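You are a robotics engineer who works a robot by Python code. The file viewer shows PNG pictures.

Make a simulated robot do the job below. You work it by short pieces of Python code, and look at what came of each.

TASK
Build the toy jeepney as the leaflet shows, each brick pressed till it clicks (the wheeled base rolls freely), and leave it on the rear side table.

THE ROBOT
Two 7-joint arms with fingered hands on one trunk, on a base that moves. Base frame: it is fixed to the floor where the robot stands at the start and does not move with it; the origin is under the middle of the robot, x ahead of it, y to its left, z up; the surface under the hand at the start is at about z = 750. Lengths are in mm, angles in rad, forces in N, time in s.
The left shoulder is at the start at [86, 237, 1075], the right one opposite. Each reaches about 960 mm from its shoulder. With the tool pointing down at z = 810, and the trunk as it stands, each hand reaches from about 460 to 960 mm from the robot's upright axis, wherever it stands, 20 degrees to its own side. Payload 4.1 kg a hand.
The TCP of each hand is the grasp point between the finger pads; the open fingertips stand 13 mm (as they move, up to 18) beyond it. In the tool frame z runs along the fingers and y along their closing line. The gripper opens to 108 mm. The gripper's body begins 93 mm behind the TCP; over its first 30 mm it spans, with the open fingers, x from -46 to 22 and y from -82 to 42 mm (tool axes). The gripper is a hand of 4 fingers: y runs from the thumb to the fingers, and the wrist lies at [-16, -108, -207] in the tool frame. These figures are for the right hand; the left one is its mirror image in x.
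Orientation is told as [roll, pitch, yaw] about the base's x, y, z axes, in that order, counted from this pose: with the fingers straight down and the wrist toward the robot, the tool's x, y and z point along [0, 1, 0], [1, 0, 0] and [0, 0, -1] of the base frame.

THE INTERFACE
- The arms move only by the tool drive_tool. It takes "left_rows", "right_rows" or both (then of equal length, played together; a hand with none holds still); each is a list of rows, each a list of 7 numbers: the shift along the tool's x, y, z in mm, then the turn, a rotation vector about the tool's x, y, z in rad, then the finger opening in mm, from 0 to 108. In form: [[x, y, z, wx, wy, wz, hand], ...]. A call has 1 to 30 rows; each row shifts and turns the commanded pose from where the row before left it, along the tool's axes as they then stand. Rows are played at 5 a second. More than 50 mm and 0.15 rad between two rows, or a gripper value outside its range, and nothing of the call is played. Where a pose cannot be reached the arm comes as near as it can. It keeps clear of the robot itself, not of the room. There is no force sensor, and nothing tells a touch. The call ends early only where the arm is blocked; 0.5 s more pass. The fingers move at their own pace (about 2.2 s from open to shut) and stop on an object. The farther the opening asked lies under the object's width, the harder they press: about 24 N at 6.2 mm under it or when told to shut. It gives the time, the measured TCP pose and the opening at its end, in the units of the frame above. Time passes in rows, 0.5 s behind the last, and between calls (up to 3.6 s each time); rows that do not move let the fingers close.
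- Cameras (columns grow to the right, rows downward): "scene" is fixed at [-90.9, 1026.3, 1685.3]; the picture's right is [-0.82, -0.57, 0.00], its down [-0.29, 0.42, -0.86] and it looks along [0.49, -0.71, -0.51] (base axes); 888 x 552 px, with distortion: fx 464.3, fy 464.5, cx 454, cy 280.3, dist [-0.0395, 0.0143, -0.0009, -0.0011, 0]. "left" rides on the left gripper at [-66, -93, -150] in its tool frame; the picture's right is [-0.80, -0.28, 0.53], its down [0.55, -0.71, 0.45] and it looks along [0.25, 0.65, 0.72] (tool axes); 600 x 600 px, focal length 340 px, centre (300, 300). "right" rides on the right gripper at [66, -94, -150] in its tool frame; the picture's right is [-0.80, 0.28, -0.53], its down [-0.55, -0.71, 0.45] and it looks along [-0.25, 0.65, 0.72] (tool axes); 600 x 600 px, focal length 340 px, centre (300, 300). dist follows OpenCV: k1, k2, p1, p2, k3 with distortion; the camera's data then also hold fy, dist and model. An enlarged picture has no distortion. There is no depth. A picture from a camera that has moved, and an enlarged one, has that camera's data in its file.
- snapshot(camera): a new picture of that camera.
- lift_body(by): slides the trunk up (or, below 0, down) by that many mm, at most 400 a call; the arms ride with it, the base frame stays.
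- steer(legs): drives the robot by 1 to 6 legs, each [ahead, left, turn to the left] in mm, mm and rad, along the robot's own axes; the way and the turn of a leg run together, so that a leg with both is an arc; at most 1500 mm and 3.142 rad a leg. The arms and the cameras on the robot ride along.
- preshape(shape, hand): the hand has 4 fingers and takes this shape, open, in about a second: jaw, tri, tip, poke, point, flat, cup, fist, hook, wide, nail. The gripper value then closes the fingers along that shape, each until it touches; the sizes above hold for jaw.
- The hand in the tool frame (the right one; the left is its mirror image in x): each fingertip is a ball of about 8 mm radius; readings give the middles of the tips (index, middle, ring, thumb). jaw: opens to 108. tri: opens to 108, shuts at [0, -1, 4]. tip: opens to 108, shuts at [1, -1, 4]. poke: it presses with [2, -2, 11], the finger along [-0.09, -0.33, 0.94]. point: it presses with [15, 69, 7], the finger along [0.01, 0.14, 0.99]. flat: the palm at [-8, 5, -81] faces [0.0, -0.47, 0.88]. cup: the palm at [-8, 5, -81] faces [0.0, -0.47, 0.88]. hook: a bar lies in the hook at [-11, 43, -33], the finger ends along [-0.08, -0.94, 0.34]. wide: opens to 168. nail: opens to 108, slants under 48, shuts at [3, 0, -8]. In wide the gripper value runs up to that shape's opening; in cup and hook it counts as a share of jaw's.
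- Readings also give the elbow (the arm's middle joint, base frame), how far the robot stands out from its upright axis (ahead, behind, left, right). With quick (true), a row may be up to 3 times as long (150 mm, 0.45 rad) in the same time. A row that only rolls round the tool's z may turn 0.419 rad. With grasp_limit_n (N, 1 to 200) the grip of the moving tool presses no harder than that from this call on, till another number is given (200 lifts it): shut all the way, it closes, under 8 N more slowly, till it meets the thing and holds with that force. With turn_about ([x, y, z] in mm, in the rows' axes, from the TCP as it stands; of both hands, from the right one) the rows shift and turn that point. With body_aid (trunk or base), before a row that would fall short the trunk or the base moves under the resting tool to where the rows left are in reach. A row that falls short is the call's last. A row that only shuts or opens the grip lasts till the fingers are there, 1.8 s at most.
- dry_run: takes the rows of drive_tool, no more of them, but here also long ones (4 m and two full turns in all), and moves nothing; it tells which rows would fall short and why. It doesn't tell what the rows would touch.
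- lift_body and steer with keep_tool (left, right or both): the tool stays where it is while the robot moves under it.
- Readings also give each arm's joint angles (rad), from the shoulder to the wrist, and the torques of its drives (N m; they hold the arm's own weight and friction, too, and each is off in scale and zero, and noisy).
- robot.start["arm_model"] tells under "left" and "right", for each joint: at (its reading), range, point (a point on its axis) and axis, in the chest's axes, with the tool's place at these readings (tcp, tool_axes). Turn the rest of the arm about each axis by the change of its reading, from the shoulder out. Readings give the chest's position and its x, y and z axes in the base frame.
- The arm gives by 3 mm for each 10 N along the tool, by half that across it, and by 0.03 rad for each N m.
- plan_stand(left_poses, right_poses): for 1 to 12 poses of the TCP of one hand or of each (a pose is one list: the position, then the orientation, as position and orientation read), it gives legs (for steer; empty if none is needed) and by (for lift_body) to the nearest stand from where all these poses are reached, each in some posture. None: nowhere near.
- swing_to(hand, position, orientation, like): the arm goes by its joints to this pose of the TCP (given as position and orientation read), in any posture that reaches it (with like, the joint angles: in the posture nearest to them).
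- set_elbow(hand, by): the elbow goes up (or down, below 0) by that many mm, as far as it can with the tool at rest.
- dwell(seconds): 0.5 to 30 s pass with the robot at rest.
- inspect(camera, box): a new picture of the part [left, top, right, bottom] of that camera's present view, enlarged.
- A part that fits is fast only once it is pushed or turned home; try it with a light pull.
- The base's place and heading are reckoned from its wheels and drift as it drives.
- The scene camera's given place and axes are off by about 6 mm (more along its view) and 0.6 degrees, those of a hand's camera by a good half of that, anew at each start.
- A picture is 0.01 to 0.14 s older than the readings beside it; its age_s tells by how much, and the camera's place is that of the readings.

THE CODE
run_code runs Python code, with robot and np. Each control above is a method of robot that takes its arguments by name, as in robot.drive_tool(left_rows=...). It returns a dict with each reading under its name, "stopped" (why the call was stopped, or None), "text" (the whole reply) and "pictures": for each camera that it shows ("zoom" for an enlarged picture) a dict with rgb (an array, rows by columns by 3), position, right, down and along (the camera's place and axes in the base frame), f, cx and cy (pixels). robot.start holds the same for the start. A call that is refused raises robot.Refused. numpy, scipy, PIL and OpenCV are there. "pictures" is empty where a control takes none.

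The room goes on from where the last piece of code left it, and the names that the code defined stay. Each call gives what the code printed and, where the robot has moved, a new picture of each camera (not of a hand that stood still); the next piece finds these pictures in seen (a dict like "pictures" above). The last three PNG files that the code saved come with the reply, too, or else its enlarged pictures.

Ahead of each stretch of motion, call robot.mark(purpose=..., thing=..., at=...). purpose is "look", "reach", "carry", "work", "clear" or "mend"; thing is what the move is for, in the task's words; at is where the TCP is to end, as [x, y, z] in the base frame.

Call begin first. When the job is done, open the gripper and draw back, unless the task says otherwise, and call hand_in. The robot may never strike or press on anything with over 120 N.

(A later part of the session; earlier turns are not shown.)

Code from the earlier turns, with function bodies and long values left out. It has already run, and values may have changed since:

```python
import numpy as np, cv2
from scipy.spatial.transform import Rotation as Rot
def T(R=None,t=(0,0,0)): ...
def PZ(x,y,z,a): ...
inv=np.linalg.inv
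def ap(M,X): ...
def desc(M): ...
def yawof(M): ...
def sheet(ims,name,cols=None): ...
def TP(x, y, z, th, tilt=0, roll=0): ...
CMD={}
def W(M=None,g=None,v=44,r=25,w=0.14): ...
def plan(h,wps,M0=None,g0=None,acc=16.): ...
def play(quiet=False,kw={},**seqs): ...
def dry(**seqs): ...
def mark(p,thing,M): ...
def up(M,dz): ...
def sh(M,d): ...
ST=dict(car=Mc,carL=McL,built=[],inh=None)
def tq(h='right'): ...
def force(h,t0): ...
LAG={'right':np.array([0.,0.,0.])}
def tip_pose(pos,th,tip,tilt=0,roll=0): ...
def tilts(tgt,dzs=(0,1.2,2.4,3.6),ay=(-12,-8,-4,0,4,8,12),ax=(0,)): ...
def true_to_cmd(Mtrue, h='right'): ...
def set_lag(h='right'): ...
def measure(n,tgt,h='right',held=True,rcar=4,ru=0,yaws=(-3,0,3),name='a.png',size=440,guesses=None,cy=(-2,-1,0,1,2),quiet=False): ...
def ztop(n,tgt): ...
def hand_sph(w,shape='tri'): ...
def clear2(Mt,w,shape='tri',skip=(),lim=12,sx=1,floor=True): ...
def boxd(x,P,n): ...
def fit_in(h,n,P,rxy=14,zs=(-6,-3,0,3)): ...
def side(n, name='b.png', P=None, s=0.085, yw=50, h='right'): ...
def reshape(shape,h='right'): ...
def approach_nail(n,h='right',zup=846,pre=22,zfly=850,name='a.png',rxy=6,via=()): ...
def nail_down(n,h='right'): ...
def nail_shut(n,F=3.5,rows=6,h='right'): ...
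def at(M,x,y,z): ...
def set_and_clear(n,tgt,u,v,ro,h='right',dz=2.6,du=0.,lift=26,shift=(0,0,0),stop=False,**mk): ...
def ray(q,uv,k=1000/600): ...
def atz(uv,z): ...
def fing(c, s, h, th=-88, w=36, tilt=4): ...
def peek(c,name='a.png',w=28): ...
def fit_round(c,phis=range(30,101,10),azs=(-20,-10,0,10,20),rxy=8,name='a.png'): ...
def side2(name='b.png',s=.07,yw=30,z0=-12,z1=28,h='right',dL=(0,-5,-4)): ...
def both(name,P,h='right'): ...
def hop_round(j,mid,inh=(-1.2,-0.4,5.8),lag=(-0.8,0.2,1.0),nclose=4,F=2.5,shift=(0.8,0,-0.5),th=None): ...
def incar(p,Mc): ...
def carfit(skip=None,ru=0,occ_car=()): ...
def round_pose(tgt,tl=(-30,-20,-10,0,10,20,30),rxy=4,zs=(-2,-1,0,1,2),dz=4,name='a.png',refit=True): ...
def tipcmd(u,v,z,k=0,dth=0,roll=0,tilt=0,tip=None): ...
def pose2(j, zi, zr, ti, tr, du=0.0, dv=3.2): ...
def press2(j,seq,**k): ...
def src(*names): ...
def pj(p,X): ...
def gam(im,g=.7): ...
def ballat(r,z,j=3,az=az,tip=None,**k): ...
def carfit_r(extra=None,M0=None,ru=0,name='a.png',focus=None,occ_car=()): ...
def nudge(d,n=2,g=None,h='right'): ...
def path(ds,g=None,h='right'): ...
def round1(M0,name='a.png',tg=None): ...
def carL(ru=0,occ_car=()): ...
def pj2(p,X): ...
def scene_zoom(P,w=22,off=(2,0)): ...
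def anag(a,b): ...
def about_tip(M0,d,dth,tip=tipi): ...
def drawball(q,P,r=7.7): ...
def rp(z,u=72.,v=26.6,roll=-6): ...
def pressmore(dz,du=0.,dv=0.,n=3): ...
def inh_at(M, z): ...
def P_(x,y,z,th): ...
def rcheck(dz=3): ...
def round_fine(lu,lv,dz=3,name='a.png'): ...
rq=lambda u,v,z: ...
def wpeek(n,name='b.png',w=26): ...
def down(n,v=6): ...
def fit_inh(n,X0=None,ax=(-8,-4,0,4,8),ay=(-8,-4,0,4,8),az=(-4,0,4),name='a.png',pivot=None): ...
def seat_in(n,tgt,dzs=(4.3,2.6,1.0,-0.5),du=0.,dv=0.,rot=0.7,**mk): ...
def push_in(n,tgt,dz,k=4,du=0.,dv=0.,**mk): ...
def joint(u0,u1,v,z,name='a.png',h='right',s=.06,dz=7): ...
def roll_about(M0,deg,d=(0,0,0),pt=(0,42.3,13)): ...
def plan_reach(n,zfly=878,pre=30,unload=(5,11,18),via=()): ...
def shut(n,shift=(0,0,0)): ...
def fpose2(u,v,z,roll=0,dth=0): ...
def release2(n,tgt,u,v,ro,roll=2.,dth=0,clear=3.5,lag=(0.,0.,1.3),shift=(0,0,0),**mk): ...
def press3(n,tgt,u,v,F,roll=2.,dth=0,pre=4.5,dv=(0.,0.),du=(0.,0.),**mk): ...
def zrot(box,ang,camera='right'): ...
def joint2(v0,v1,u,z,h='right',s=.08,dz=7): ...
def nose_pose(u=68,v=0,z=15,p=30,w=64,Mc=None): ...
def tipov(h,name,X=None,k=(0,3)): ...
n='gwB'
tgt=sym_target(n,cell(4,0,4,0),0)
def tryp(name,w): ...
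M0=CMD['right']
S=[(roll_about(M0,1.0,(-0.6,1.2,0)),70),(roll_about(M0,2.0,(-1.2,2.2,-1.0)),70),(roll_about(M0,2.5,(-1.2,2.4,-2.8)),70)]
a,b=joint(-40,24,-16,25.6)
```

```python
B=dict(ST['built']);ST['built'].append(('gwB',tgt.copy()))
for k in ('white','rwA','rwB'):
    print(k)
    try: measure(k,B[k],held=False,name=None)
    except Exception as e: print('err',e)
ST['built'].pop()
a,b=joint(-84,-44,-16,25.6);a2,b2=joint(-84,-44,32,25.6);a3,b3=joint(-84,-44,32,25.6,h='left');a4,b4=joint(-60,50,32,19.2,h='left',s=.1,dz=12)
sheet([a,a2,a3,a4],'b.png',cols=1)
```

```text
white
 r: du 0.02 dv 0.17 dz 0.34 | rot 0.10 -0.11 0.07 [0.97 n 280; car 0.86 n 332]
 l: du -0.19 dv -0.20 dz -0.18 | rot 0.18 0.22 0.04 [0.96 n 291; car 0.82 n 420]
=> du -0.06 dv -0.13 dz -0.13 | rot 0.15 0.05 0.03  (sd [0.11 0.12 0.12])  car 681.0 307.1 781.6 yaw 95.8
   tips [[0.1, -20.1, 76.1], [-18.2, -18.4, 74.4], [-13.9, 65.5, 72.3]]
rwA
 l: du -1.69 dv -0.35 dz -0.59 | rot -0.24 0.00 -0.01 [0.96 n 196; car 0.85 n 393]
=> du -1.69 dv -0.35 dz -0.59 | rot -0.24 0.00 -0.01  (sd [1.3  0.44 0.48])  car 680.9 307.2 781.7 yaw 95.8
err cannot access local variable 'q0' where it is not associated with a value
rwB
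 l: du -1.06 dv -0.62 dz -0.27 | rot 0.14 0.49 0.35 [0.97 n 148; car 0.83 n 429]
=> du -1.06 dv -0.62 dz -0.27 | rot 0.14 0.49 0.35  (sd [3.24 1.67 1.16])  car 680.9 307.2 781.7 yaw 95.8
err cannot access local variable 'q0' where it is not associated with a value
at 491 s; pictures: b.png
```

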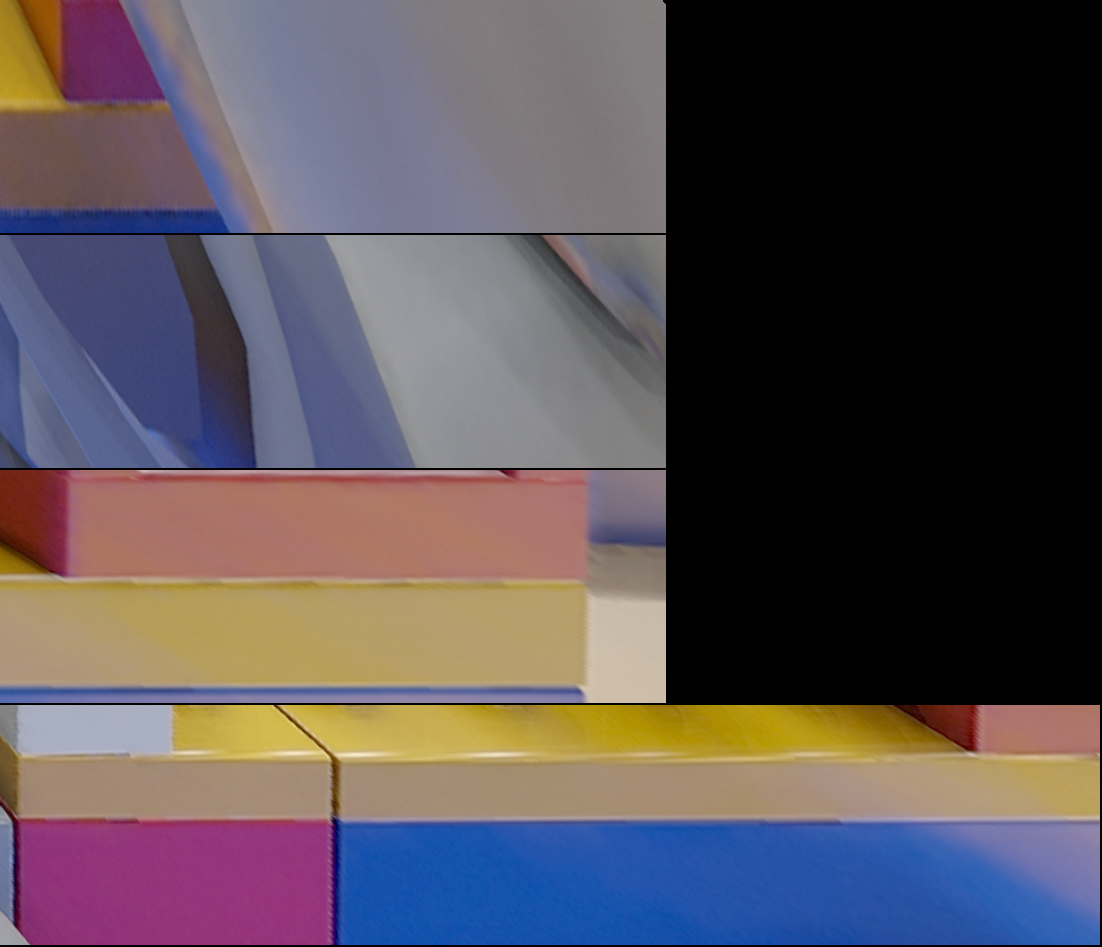

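```python
path([(0,-0.3,4),(0.5,-0.5,4),(0.5,-0.5,3)]);print(force('right',ST['t0']))
rel=measure(n,tgt,held=False,guesses=[tgt]+tilts(tgt,(0,.7,1.4),(-3,-1.5,0,1.5,3),np.arange(-6,7,3)),size=560)
a,b=joint(-40,24,-16,25.6);sheet([a],'b.png')
```

```text
t492.3 right 3 rows: xyz 658.80 297.90 862.60 rpy 4.47 -0.80 6.07 | lag [-0.4  0.1  6.2] [ 0.05 -0.8   0.41] grip 69.5
[-1.2  6.4  8. ]
 r: du -0.37 dv -1.26 dz -0.79 | rot 1.71 0.13 0.95 [0.98 n 146; car 0.90 n 445]
 l: du -0.89 dv -0.72 dz -0.06 | rot 2.00 0.22 1.13 [0.90 n 106; car 0.85 n 440]
=> du -0.05 dv -0.28 dz 0.18 | rot 1.98 -0.05 1.27  (sd [0.16 0.28 0.2 ])  car 681.0 307.6 781.5 yaw 95.9
   tips [[3.0, -15.7, 74.8], [-17.9, -20.6, 74.6], [-12.6, 66.3, 73.6]]
at 493 s; pictures: scene, a.png, b.png
```

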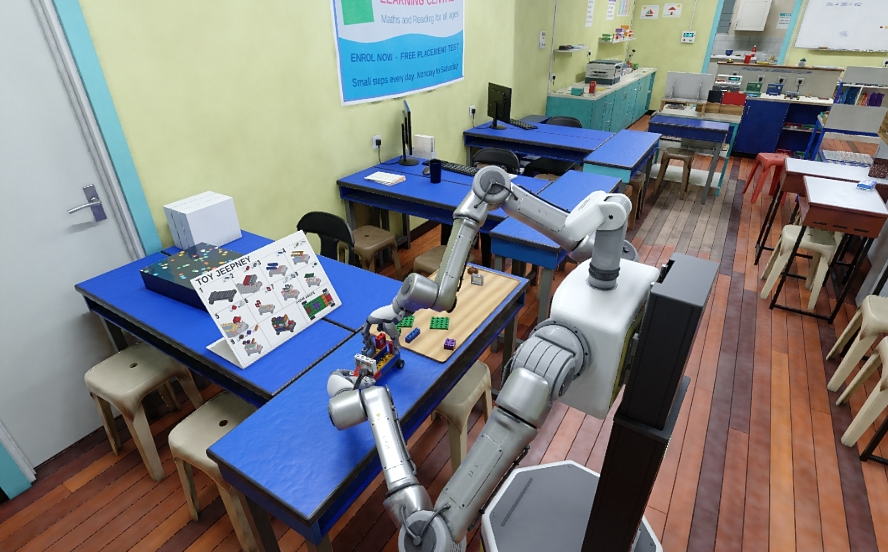

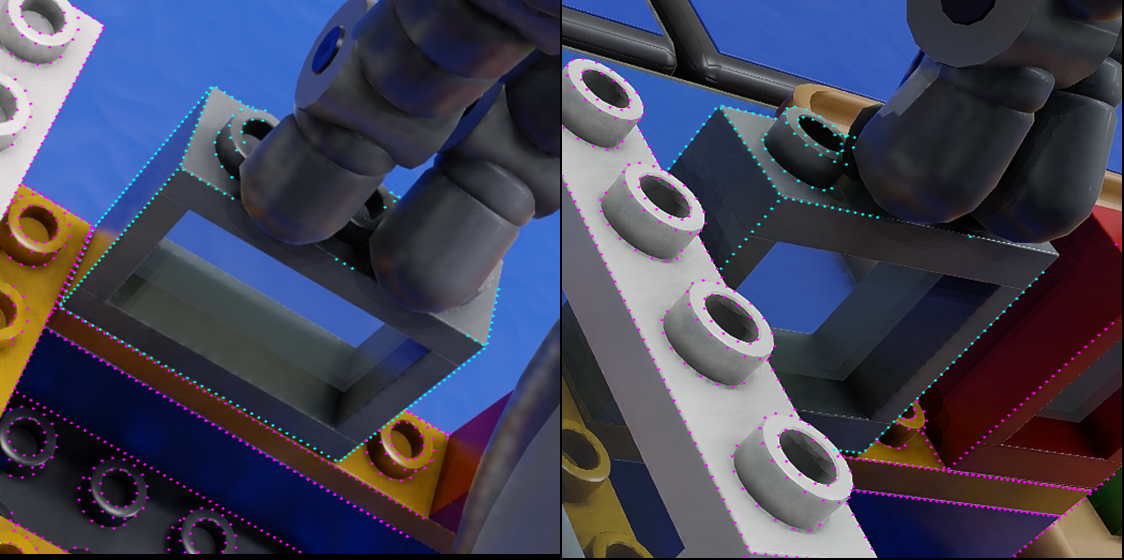

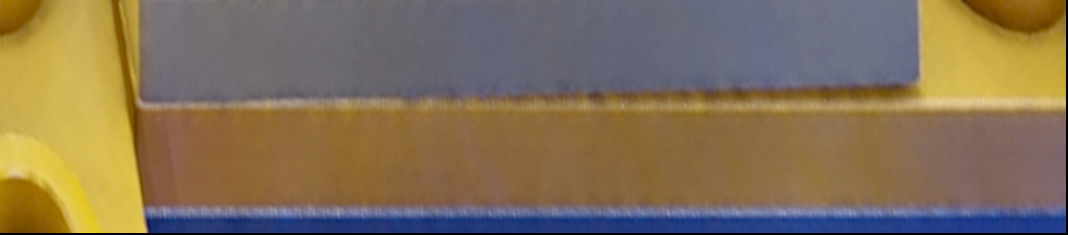

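```python
def twist_about(M0,deg,d=(0,0,0),pt=(0,42.3,13)):
    p=ap(M0,np.array(pt,float));N=T(t=p)@T(Rot.from_euler('z',deg,degrees=True).as_matrix())@T(t=-p)@M0
    return sh(N,ST['car'][:3,:3]@np.array(d,float))
M0=CMD['right'];mark('work','grey window',M0)
S=[(twist_about(M0,-3,(0,0.5,-0.5)),70),(twist_about(M0,-6,(0,1.0,-1.0)),70),(twist_about(M0,-8,(0,1.4,-1.5)),70)]
play(right=S);print(force('right',ST['t0']))
def remeasure(u0=-40,u1=24,v=-16,z=25.6,h='right'):
    rel=measure(n,tgt,held=False,guesses=[tgt]+tilts(tgt,(0,.7,1.4,2.1),(-3,-1.5,0,1.5,3),np.arange(-9,10,3)),size=560)
    a,b=joint(u0,u1,v,z,h=h);sheet([a],'b.png');return rel
rel=remeasure()
```

```text
t493.7 right 3 rows: xyz 656.90 303.30 860.50 rpy 4.35 -0.57 -1.60 | lag [-0.5 -0.2  5.6] [-0.17 -0.57  0.74] grip 72.2
[-0.5  3.8  6.5]
 r: du -0.55 dv -1.39 dz -1.16 | rot 2.04 0.07 0.78 [0.99 n 140; car 0.89 n 350]
 l: du -1.78 dv -1.33 dz -0.29 | rot 2.02 0.61 0.83 [0.90 n 115; car 0.86 n 433]
=> du -0.08 dv -0.29 dz 0.28 | rot 2.17 0.04 1.25  (sd [0.2  0.31 0.22])  car 679.1 307.2 781.5 yaw 95.7
   tips [[2.2, -18.0, 75.8], [-16.5, -19.4, 75.0], [-1.6, 67.2, 74.6]]
at 494 s; pictures: scene, right, a.png, b.png
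```

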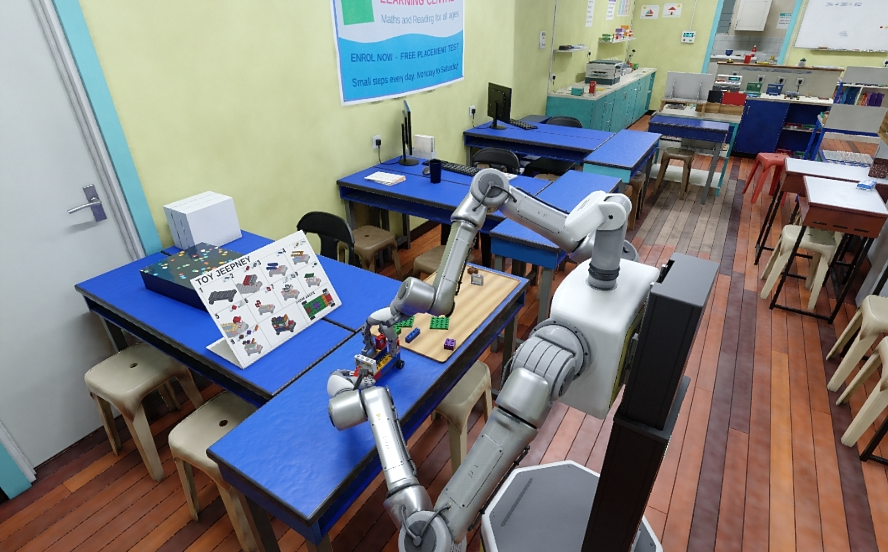

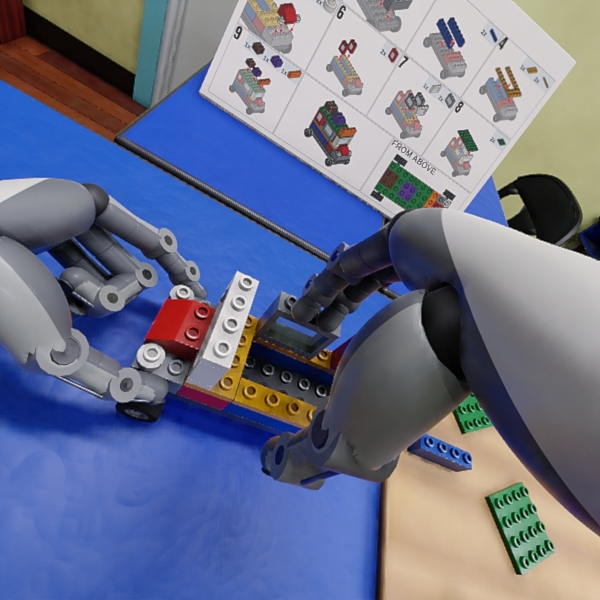

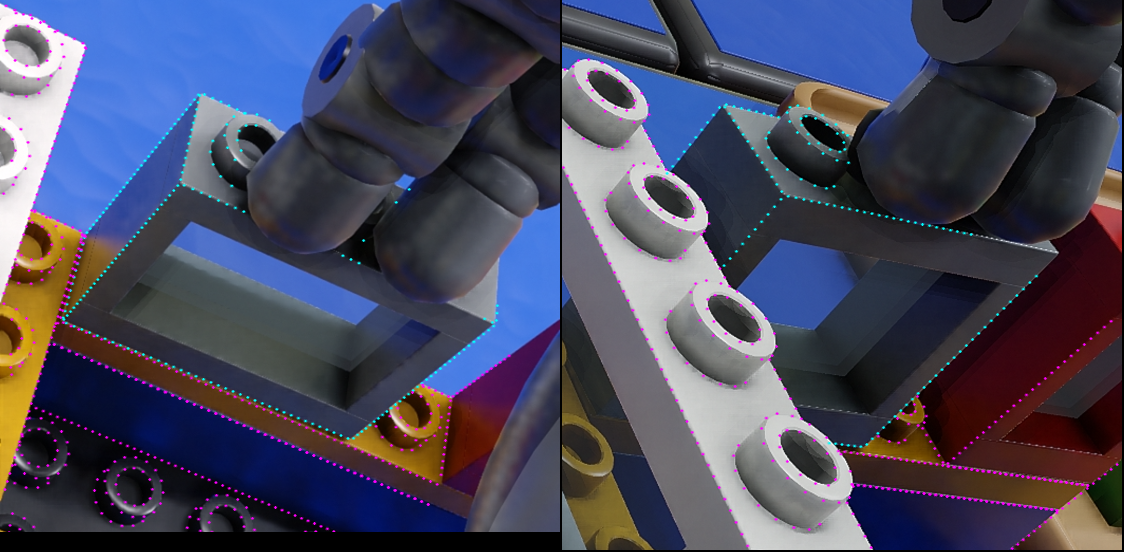

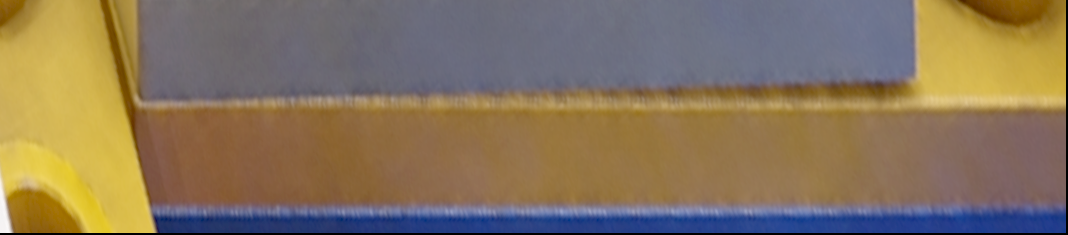

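```python
M0=CMD['right'];A=fpose2(-8,-20.5,ztop(n,tgt)+5.0,0,0);mark('mend','grey window',A)
S=[(up(M0,4),70),(up(M0,8),70)]+plan('right',[W(A,70,v=6)],M0=up(M0,8),g0=70)
play(right=S);print(force('right',ST['t0']));rel=remeasure()
```

```text
t495.4 right 6 rows: xyz 659.40 295.00 867.50 rpy -0.23 -0.06 6.07 | lag [ 0.3 -2.1  1.9] [-0.22 -0.08  0.42] grip 70.8
[-0.5  2.5  0.6]
 r: du -0.43 dv -1.41 dz -0.88 | rot 1.80 0.20 0.87 [0.97 n 189; car 0.87 n 430]
 l: du -0.78 dv -0.71 dz -0.14 | rot 2.25 0.02 1.06 [0.91 n 173; car 0.86 n 446]
=> du 0.03 dv -0.28 dz 0.22 | rot 2.16 -0.07 1.25  (sd [0.16 0.26 0.14])  car 679.4 309.1 781.0 yaw 96.0
   tips [[-1.0, -21.6, 82.1], [-19.3, -21.0, 82.2], [-15.4, 64.7, 82.9]]
at 495 s; pictures: scene, right, a.png, b.png
```

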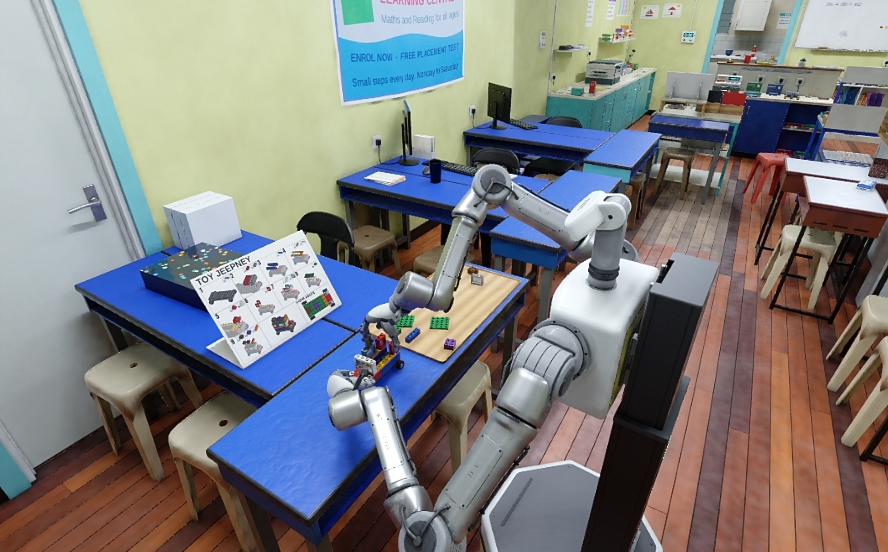

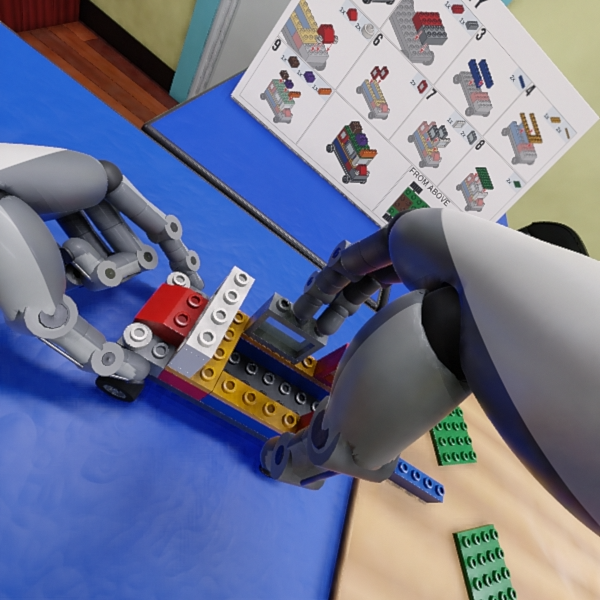

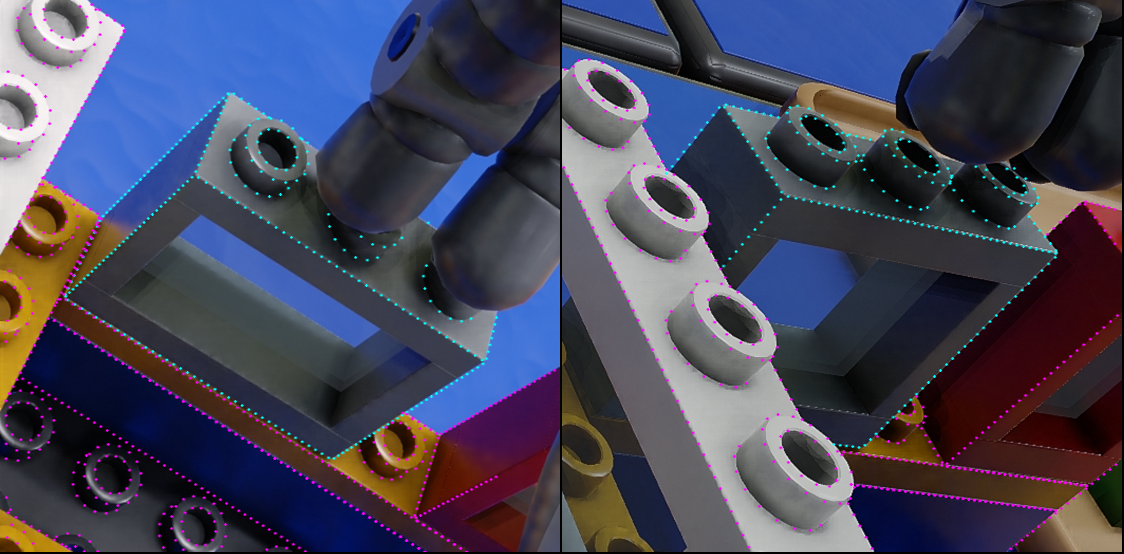

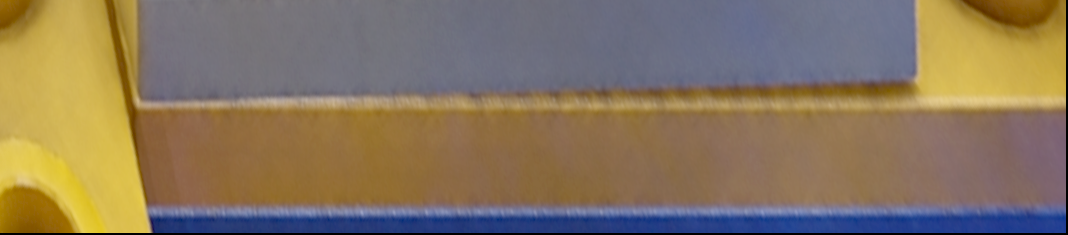

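```python
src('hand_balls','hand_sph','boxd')
import inspect as _i
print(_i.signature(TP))
Mc=ST['Mc'];Mf=PZ(*Mc[:3,3],yawof(Mc))
for tl in(0,5,-5): print(tl,np.round(ap(TP(0,0,0,0,tl,0),np.array([[0,16,4.],[0,-16,3]])),1))
for uc in(-18,-22):
  for w in(28,16):
    for tl in (0,-5,5):
        Mt=tip_pose(ap(Mf,[uc,-24,26]),yawof(Mc)-90,(0,0,3.5),tl,0)
        print(uc,w,tl,clear2(Mt,w,floor=False))
```

```text
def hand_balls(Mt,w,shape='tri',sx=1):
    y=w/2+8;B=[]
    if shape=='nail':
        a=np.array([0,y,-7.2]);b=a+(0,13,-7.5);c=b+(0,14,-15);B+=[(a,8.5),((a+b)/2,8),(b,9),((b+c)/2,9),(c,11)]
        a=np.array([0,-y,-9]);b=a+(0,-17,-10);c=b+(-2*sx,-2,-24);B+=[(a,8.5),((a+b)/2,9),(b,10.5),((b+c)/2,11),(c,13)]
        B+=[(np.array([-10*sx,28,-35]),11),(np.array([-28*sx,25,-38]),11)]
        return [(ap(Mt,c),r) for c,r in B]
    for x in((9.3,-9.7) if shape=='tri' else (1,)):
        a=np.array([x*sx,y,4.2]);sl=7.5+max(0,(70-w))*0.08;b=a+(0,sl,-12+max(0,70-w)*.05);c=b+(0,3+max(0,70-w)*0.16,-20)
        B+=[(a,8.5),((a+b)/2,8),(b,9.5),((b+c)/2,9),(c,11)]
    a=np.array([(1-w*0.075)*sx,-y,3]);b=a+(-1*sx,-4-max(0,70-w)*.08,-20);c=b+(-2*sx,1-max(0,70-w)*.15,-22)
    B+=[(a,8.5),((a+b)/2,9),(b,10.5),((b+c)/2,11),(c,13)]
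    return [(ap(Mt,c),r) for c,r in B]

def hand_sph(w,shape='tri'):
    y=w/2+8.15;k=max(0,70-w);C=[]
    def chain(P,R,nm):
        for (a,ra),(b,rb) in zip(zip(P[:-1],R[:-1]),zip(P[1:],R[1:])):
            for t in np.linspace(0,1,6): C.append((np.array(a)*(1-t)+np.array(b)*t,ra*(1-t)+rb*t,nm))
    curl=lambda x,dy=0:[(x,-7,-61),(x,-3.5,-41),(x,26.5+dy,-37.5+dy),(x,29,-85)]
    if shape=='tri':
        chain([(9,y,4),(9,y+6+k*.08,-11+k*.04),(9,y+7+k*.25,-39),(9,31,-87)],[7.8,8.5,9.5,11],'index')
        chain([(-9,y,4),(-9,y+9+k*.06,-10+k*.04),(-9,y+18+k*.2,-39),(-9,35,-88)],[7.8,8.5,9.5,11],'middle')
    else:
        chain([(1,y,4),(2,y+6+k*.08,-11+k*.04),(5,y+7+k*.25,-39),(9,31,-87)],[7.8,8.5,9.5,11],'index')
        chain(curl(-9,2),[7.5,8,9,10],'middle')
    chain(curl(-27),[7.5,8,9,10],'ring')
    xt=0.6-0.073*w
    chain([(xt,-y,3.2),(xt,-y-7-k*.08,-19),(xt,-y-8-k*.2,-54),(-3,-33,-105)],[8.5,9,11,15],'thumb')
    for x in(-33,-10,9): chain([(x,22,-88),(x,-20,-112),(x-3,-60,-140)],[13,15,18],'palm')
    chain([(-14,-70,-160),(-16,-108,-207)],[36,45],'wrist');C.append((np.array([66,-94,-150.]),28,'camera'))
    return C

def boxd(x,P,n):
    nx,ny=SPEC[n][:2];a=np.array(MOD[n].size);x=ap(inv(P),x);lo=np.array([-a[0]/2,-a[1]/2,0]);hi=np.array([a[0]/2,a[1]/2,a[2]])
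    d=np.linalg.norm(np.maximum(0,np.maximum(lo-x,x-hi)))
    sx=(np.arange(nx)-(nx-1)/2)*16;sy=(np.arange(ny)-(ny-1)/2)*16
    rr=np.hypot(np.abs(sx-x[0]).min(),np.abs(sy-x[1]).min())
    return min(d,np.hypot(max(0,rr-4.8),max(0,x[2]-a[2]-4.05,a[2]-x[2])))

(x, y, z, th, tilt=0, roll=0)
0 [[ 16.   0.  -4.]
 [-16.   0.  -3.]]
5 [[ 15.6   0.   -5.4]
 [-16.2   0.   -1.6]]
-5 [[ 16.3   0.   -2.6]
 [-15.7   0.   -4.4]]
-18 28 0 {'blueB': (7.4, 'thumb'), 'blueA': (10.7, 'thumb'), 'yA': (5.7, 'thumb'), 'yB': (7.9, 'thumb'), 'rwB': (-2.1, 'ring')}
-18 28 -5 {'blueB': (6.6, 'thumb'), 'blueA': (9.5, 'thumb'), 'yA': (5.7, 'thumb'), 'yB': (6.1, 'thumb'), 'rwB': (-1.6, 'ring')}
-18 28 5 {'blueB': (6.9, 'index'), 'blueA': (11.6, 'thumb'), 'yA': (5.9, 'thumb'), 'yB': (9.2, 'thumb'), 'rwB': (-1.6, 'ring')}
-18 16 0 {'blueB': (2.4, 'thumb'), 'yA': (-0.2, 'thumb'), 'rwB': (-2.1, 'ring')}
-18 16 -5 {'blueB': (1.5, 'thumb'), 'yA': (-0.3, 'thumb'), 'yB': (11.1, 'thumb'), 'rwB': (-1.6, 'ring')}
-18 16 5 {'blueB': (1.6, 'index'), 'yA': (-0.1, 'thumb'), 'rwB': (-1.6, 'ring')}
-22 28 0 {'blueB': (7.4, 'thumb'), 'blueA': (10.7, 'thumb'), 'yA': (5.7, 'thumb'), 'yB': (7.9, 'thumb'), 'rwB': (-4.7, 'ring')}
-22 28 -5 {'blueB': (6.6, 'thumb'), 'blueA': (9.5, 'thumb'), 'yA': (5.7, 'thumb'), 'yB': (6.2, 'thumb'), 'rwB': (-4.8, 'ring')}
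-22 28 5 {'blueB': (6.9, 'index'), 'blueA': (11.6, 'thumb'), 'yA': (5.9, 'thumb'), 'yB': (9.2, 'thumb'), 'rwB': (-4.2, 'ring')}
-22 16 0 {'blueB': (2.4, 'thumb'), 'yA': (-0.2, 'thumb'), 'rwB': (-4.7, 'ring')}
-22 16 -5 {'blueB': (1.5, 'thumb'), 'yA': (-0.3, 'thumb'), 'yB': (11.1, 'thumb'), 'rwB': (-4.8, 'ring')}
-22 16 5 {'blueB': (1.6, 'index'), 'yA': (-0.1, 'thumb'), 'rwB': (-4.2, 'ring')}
at 495 s; pictures: none, as the robot has not moved
```

```python
def clr_all(Mt,w,shape='tri',extra=(),lim=8):
    S=[(ap(Mt,c),r,nm) for c,r,nm in hand_sph(w,shape)];out={}
    for k,P in [(k,ST['car']@M) for k,M in list(ST['built'])+list(extra)]:
        for f in set(nm for _,_,nm in S):
            d=min(boxd(c,P,k)-r for c,r,nm in S if nm==f)
            if d<lim: out[k+'-'+f]=round(float(d),1)
    return out
for ro in(-8,-12,8):
  for uc in(-17,):
    for w in(30,14):
        Mt=tip_pose(ap(Mf,[uc,-24,26.6]),yawof(Mc)-90,(0,0,3.5),-4,ro)
        tp=np.array([[9,w/2+8,4],[-9.7,w/2+8,4],[0.6-0.073*w,-w/2-8,3.2]])
        print(ro,uc,w,clr_all(Mt,w,extra=[('gwB',tgt)]),np.round(ap(inv(Mc)@Mt,tp),1).tolist())
```

```text
-8 -17 30 {'blueB-thumb': 8.0, 'yA-middle': 7.6, 'yA-thumb': 6.7, 'yA-index': 7.4, 'yB-thumb': 6.1, 'rwB-ring': 5.9, 'gwB-middle': 7.2, 'gwB-ring': 2.2, 'gwB-thumb': 6.7, 'gwB-index': 7.3} [[-8.0, -47.0, 26.6], [-26.6, -46.8, 29.3], [-18.4, -0.9, 25.6]]
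-8 -17 14 {'blueB-middle': 3.8, 'blueB-thumb': 1.4, 'blueB-index': 2.1, 'yA-middle': -0.2, 'yA-thumb': -1.3, 'yA-index': -0.6, 'rwB-ring': 5.9, 'gwB-middle': -0.8, 'gwB-ring': 2.2, 'gwB-thumb': -1.3, 'gwB-index': -0.6} [[-8.0, -39.0, 26.0], [-26.6, -38.8, 28.7], [-17.3, -8.9, 26.0]]
-12 -17 30 {'yA-middle': 7.7, 'yA-thumb': 6.7, 'yA-index': 7.4, 'yB-thumb': 6.0, 'gwB-middle': 7.1, 'gwB-ring': 0.8, 'gwB-thumb': 6.7, 'gwB-index': 7.4} [[-8.2, -47.0, 26.0], [-26.5, -46.8, 30.0], [-18.4, -0.9, 25.7]]
-12 -17 14 {'blueB-middle': 4.1, 'blueB-thumb': 1.4, 'blueB-index': 1.7, 'yA-middle': 0.0, 'yA-thumb': -1.3, 'yA-index': -0.6, 'gwB-middle': -0.9, 'gwB-ring': 0.8, 'gwB-thumb': -1.3, 'gwB-index': -0.6} [[-8.2, -39.1, 25.4], [-26.5, -38.8, 29.4], [-17.2, -8.9, 26.0]]
8 -17 30 {'blueB-thumb': 7.8, 'yA-middle': 7.4, 'yA-thumb': 6.7, 'yA-index': 7.6, 'yB-thumb': 5.8, 'rwB-ring': -6.5, 'gwB-middle': 7.3, 'gwB-thumb': 6.7, 'gwB-index': 7.2} [[-7.9, -46.8, 29.1], [-26.4, -47.0, 26.6], [-18.5, -1.0, 25.2]]
8 -17 14 {'blueB-middle': 2.2, 'blueB-thumb': 1.3, 'blueB-index': 3.7, 'yA-middle': -0.6, 'yA-thumb': -1.3, 'yA-index': -0.2, 'rwB-ring': -6.5, 'gwB-middle': -0.6, 'gwB-thumb': -1.3, 'gwB-index': -0.8} [[-7.9, -38.8, 28.5], [-26.4, -39.0, 26.0], [-17.4, -8.9, 25.9]]
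at 495 s; pictures: none, as the robot has not moved
```

```python
set_lag();print(LAG['right'])
LAG['right']=np.array([-0.3,-0.8,1.6])
Mt=tip_pose(ap(Mf,[-17.5,-24,27.2]),yawof(Mc)-90,(0,0,3.5),-4,-7);Mq=true_to_cmd(Mt)
M0=CMD['right'];mark('mend','grey window',Mq)
s=plan('right',[W(up(Mq,M0[2,3]-Mq[2,3]),32,v=14,r=4),W(up(Mq,20),30,v=14,r=0),W(Mq,30,v=8)])
print(len(s),dry(right=s));ST['t0']=tq().copy()
play(right=s);print(force('right',ST['t0']));rel=remeasure()
```

```text
[ 0.23658972 -0.72845189  1.53852282]
9 every row is in reach
right fingertips at the last pose, as now bent (base frame): [[747.0, 308.0, 810.0], [748.0, 290.0, 812.0], [694.0, 274.0, 874.0], [663.0, 285.0, 807.0]]
t497.7 right 9 rows: xyz 703.70 293.40 812.00 rpy -7.33 -3.90 6.19 | lag [-1.4 -2.   2. ] [-0.34  0.07  0.19] grip 29.9
[ 1.4  0.3 -1.3]
 r: du -0.37 dv -0.54 dz -0.22 | rot 2.40 0.10 0.59 [0.96 n 189; car 0.88 n 250]
 l: du -0.26 dv -0.34 dz -0.02 | rot 2.48 -0.10 1.14 [0.91 n 183; car 0.80 n 374]
=> du -0.18 dv -0.37 dz 0.02 | rot 2.34 -0.02 0.93  (sd [0.17 0.17 0.17])  car 680.0 309.7 782.5 yaw 95.8
   tips [[-7.5, -46.6, 26.6], [-25.9, -46.8, 28.3], [-18.2, 0.5, 25.0]]
at 498 s; pictures: scene, right, a.png, b.png
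```

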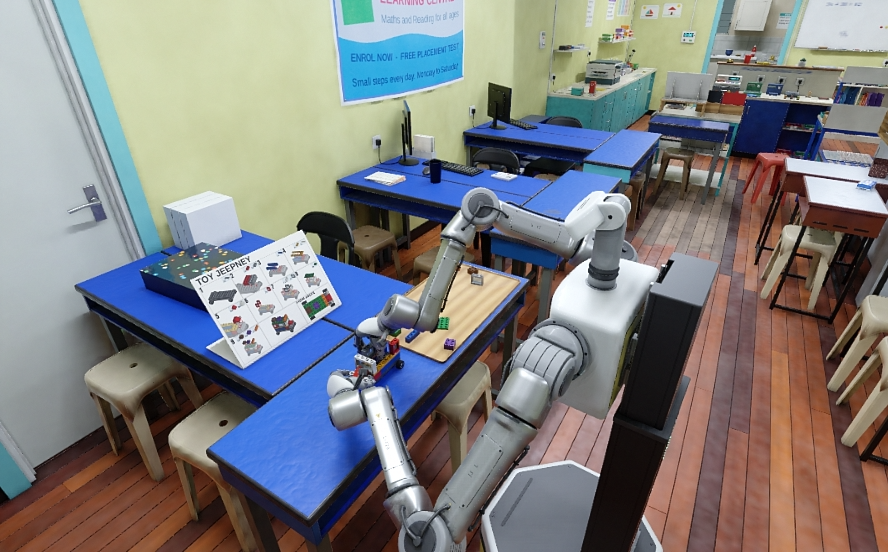

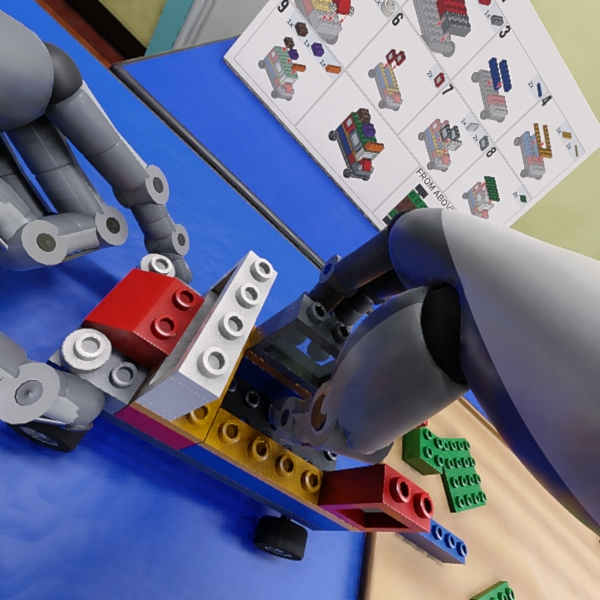

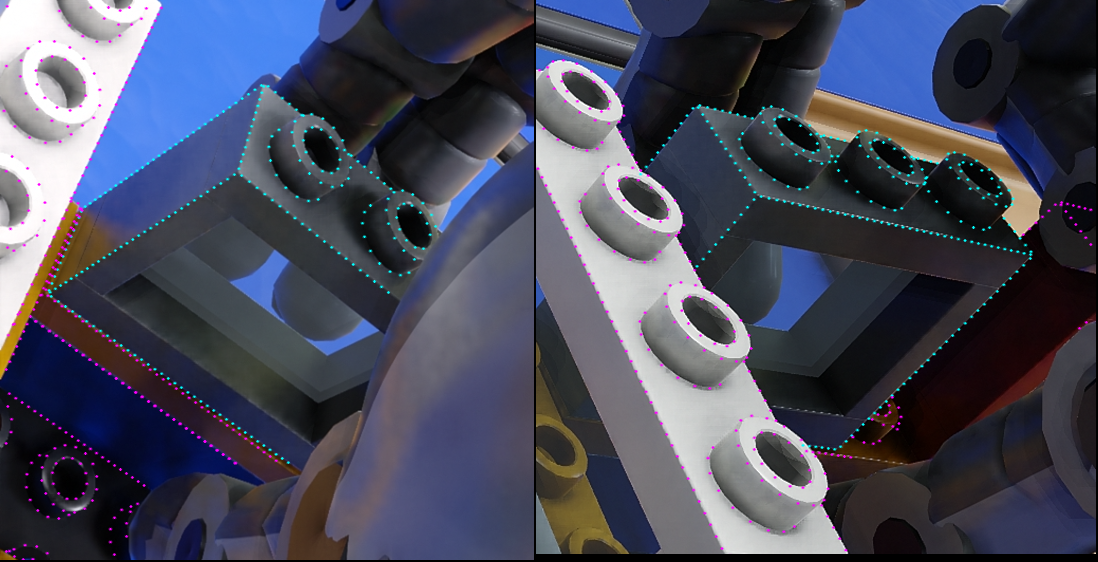

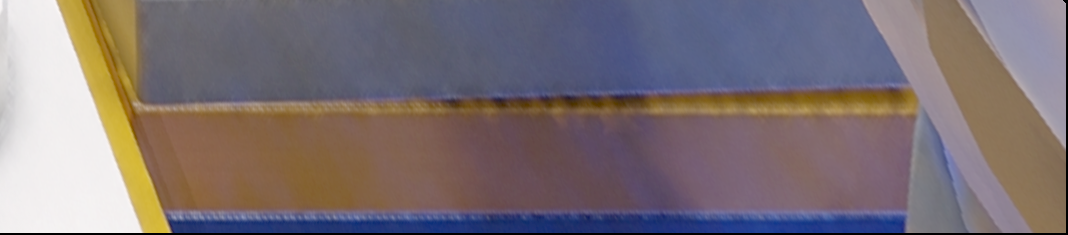

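```python
M1=sh(CMD['right'],ST['car'][:3,:3]@np.array([0,-0.7,0]));mark('mend','grey window',M1)
play(right=[(M1,25),(M1,20),(M1,16),(M1,12),(M1,9)],kw=dict(grasp_limit_n=200));print(force('right',ST['t0']));rel=remeasure()
```

```text
t500.2 right 5 rows: xyz 704.10 293.10 811.50 rpy -7.33 -3.90 6.19 | lag [-1.7 -2.3  1.5] [-0.34  0.07  0.19] grip 16.3
[ 2.7  2.2 -4.3]
 r: du -0.37 dv -0.42 dz -0.15 | rot 1.75 0.22 0.19 [0.94 n 174; car 0.89 n 255]
 l: du -0.25 dv 0.03 dz 0.16 | rot 1.99 0.16 0.36 [0.90 n 146; car 0.83 n 386]
=> du -0.22 dv -0.15 dz 0.19 | rot 1.67 0.23 0.26  (sd [0.18 0.25 0.19])  car 680.3 309.9 782.4 yaw 95.9
   tips [[-9.4, -38.0, 26.2], [-27.0, -38.5, 28.2], [-15.9, -12.9, 28.2]]
at 500 s; pictures: scene, right, a.png, b.png
```

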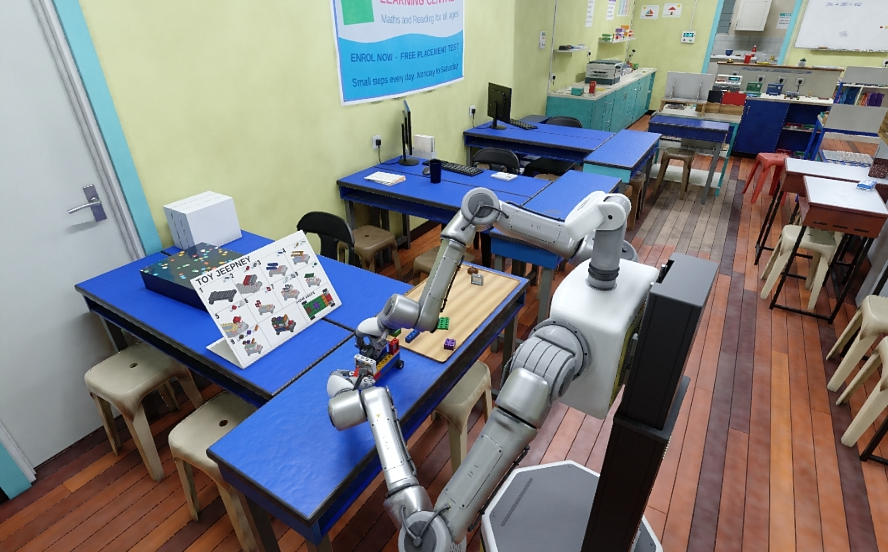

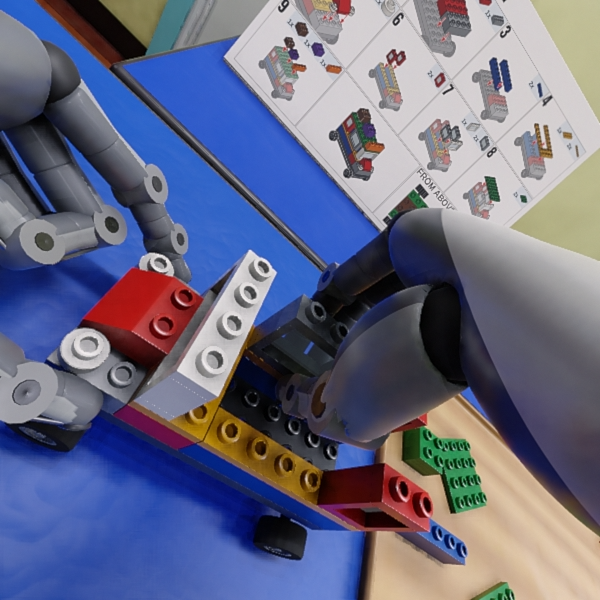

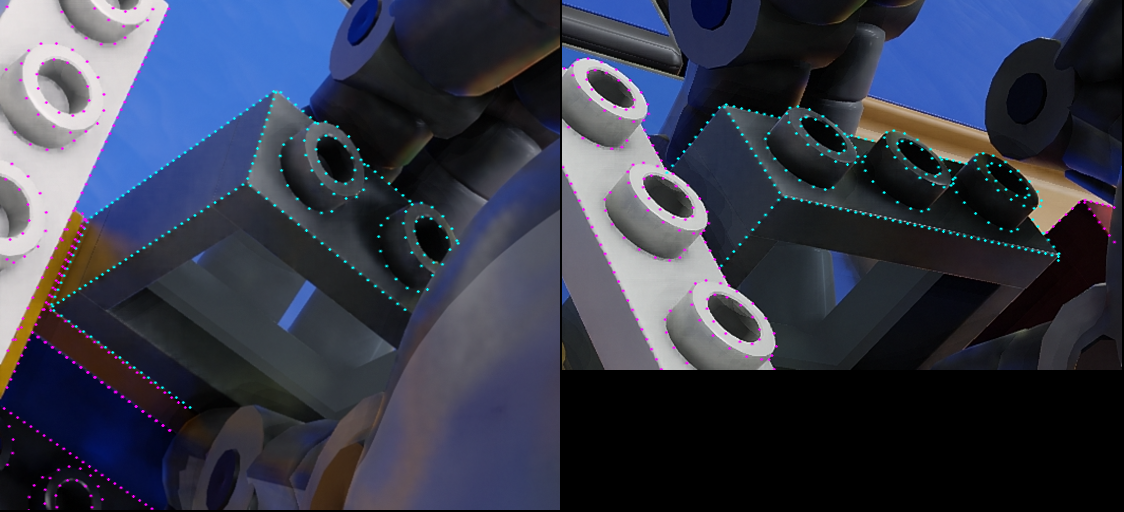

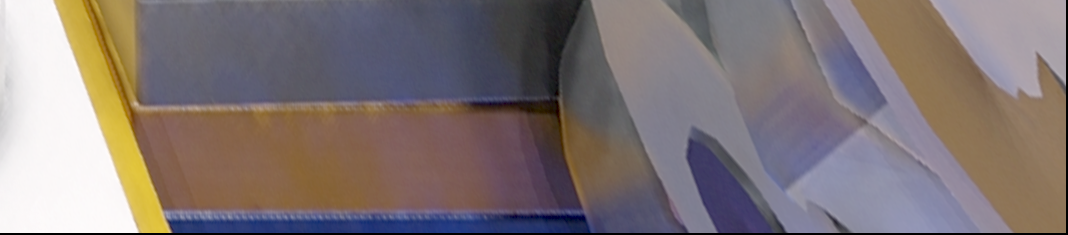

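```python
M0=CMD['right'];LAG['right']=np.array([0,-0.5,1.6])
A=fpose2(-15,-21.0,ztop(n,tgt)+5.0,0,0);mark('mend','grey window',A)
s=[(M0,20),(M0,26),(up(M0,3),30)]
s+=plan('right',[W(up(M0,A[2,3]+3-M0[2,3]),32,v=18,r=4),W(up(A,2),70,v=16,r=0),W(A,70,v=5)],M0=s[-1][0],g0=30)
s+=[(A,70)]
print(len(s),dry(right=s));play(right=s);ST['t0']=tq().copy();rel=remeasure();set_lag()
```

```text
12 every row is in reach
right fingertips at the last pose, as now bent (base frame): [[673.0, 302.0, 867.0], [676.0, 285.0, 867.0], [657.0, 265.0, 940.0], [649.0, 292.0, 869.0]]
t503.7 right 12 rows: xyz 661.90 292.10 869.60 rpy 0.00 0.34 5.96 | lag [ 1.3 -1.2  2. ] [-0.04  0.34  0.04] grip 69.0
 r: du -0.33 dv -1.23 dz -0.89 | rot 1.08 0.20 0.59 [0.96 n 197; car 0.85 n 425]
 l: du -0.78 dv -0.60 dz -0.16 | rot 1.49 0.11 0.70 [0.89 n 179; car 0.86 n 446]
=> du 0.08 dv -0.14 dz 0.22 | rot 1.41 -0.02 0.92  (sd [0.15 0.24 0.14])  car 681.3 309.6 782.7 yaw 95.9
   tips [[-4.7, -20.6, 83.0], [-22.8, -20.8, 83.3], [-17.0, 63.6, 84.7]]
at 504 s; pictures: scene, right, a.png, b.png
```

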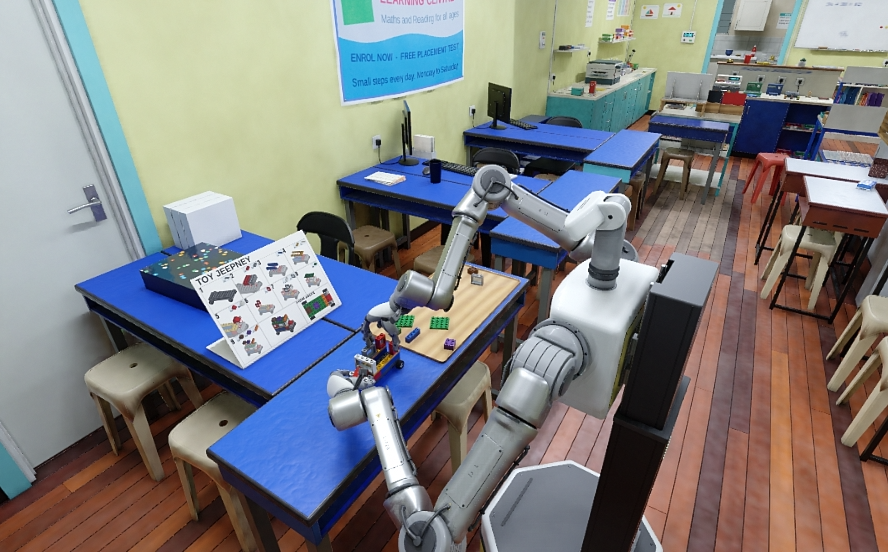

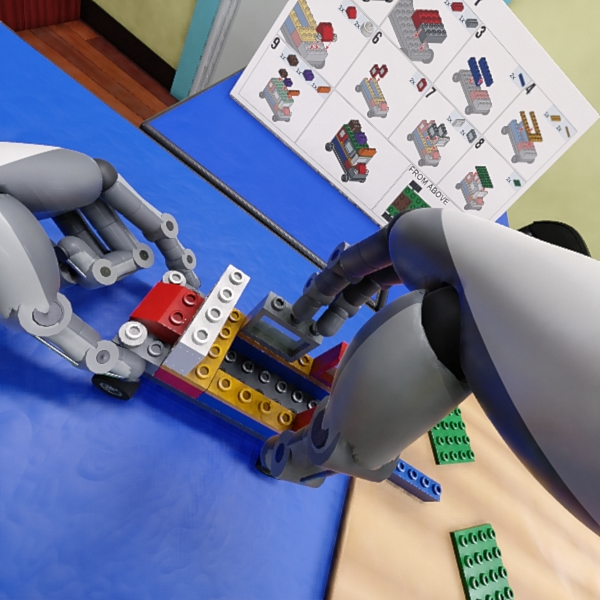

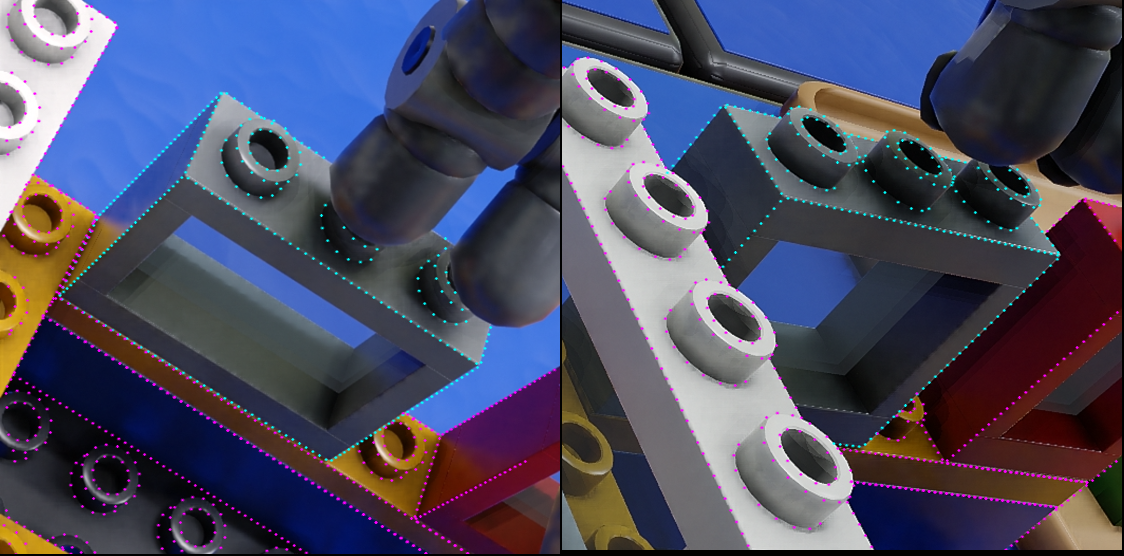

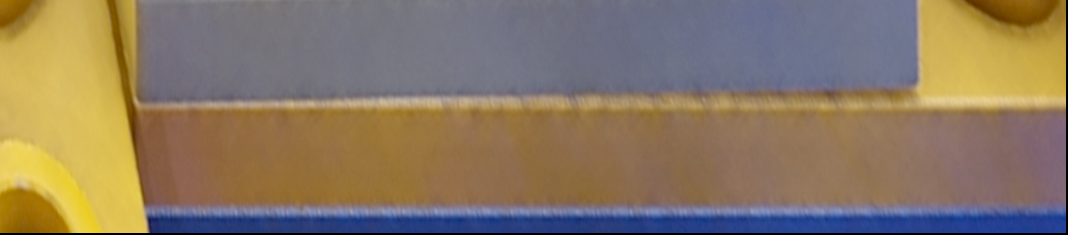

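```python
rel=press3(n,tgt,-15,-21.0,24,roll=0,dv=(0,1.2));a,b=joint(-40,24,-16,25.6);sheet([a],'b.png')
```

```text
t505.7 right 7 rows: xyz 658.20 292.20 860.90 rpy 0.29 -1.43 6.02 | lag [-1.3  0.6 10.8] [ 0.43 -1.39  0.11] grip 69.1
   force [-5.9  0.8 21.4]
 r: du -0.26 dv -1.22 dz -1.23 | rot 0.01 0.12 0.62 [0.97 n 178; car 0.86 n 418]
 l: du -1.47 dv -1.25 dz -0.75 | rot -0.06 0.36 0.43 [0.90 n 143; car 0.85 n 445]
=> du 0.07 dv -0.25 dz -0.11 | rot 0.08 0.03 0.91  (sd [0.16 0.27 0.16])  car 681.1 308.1 781.1 yaw 95.9
   tips [[-5.6, -19.8, 76.5], [-23.8, -20.8, 76.1], [-19.6, 63.9, 74.7]]
at 506 s; pictures: scene, right, a.png, b.png
```

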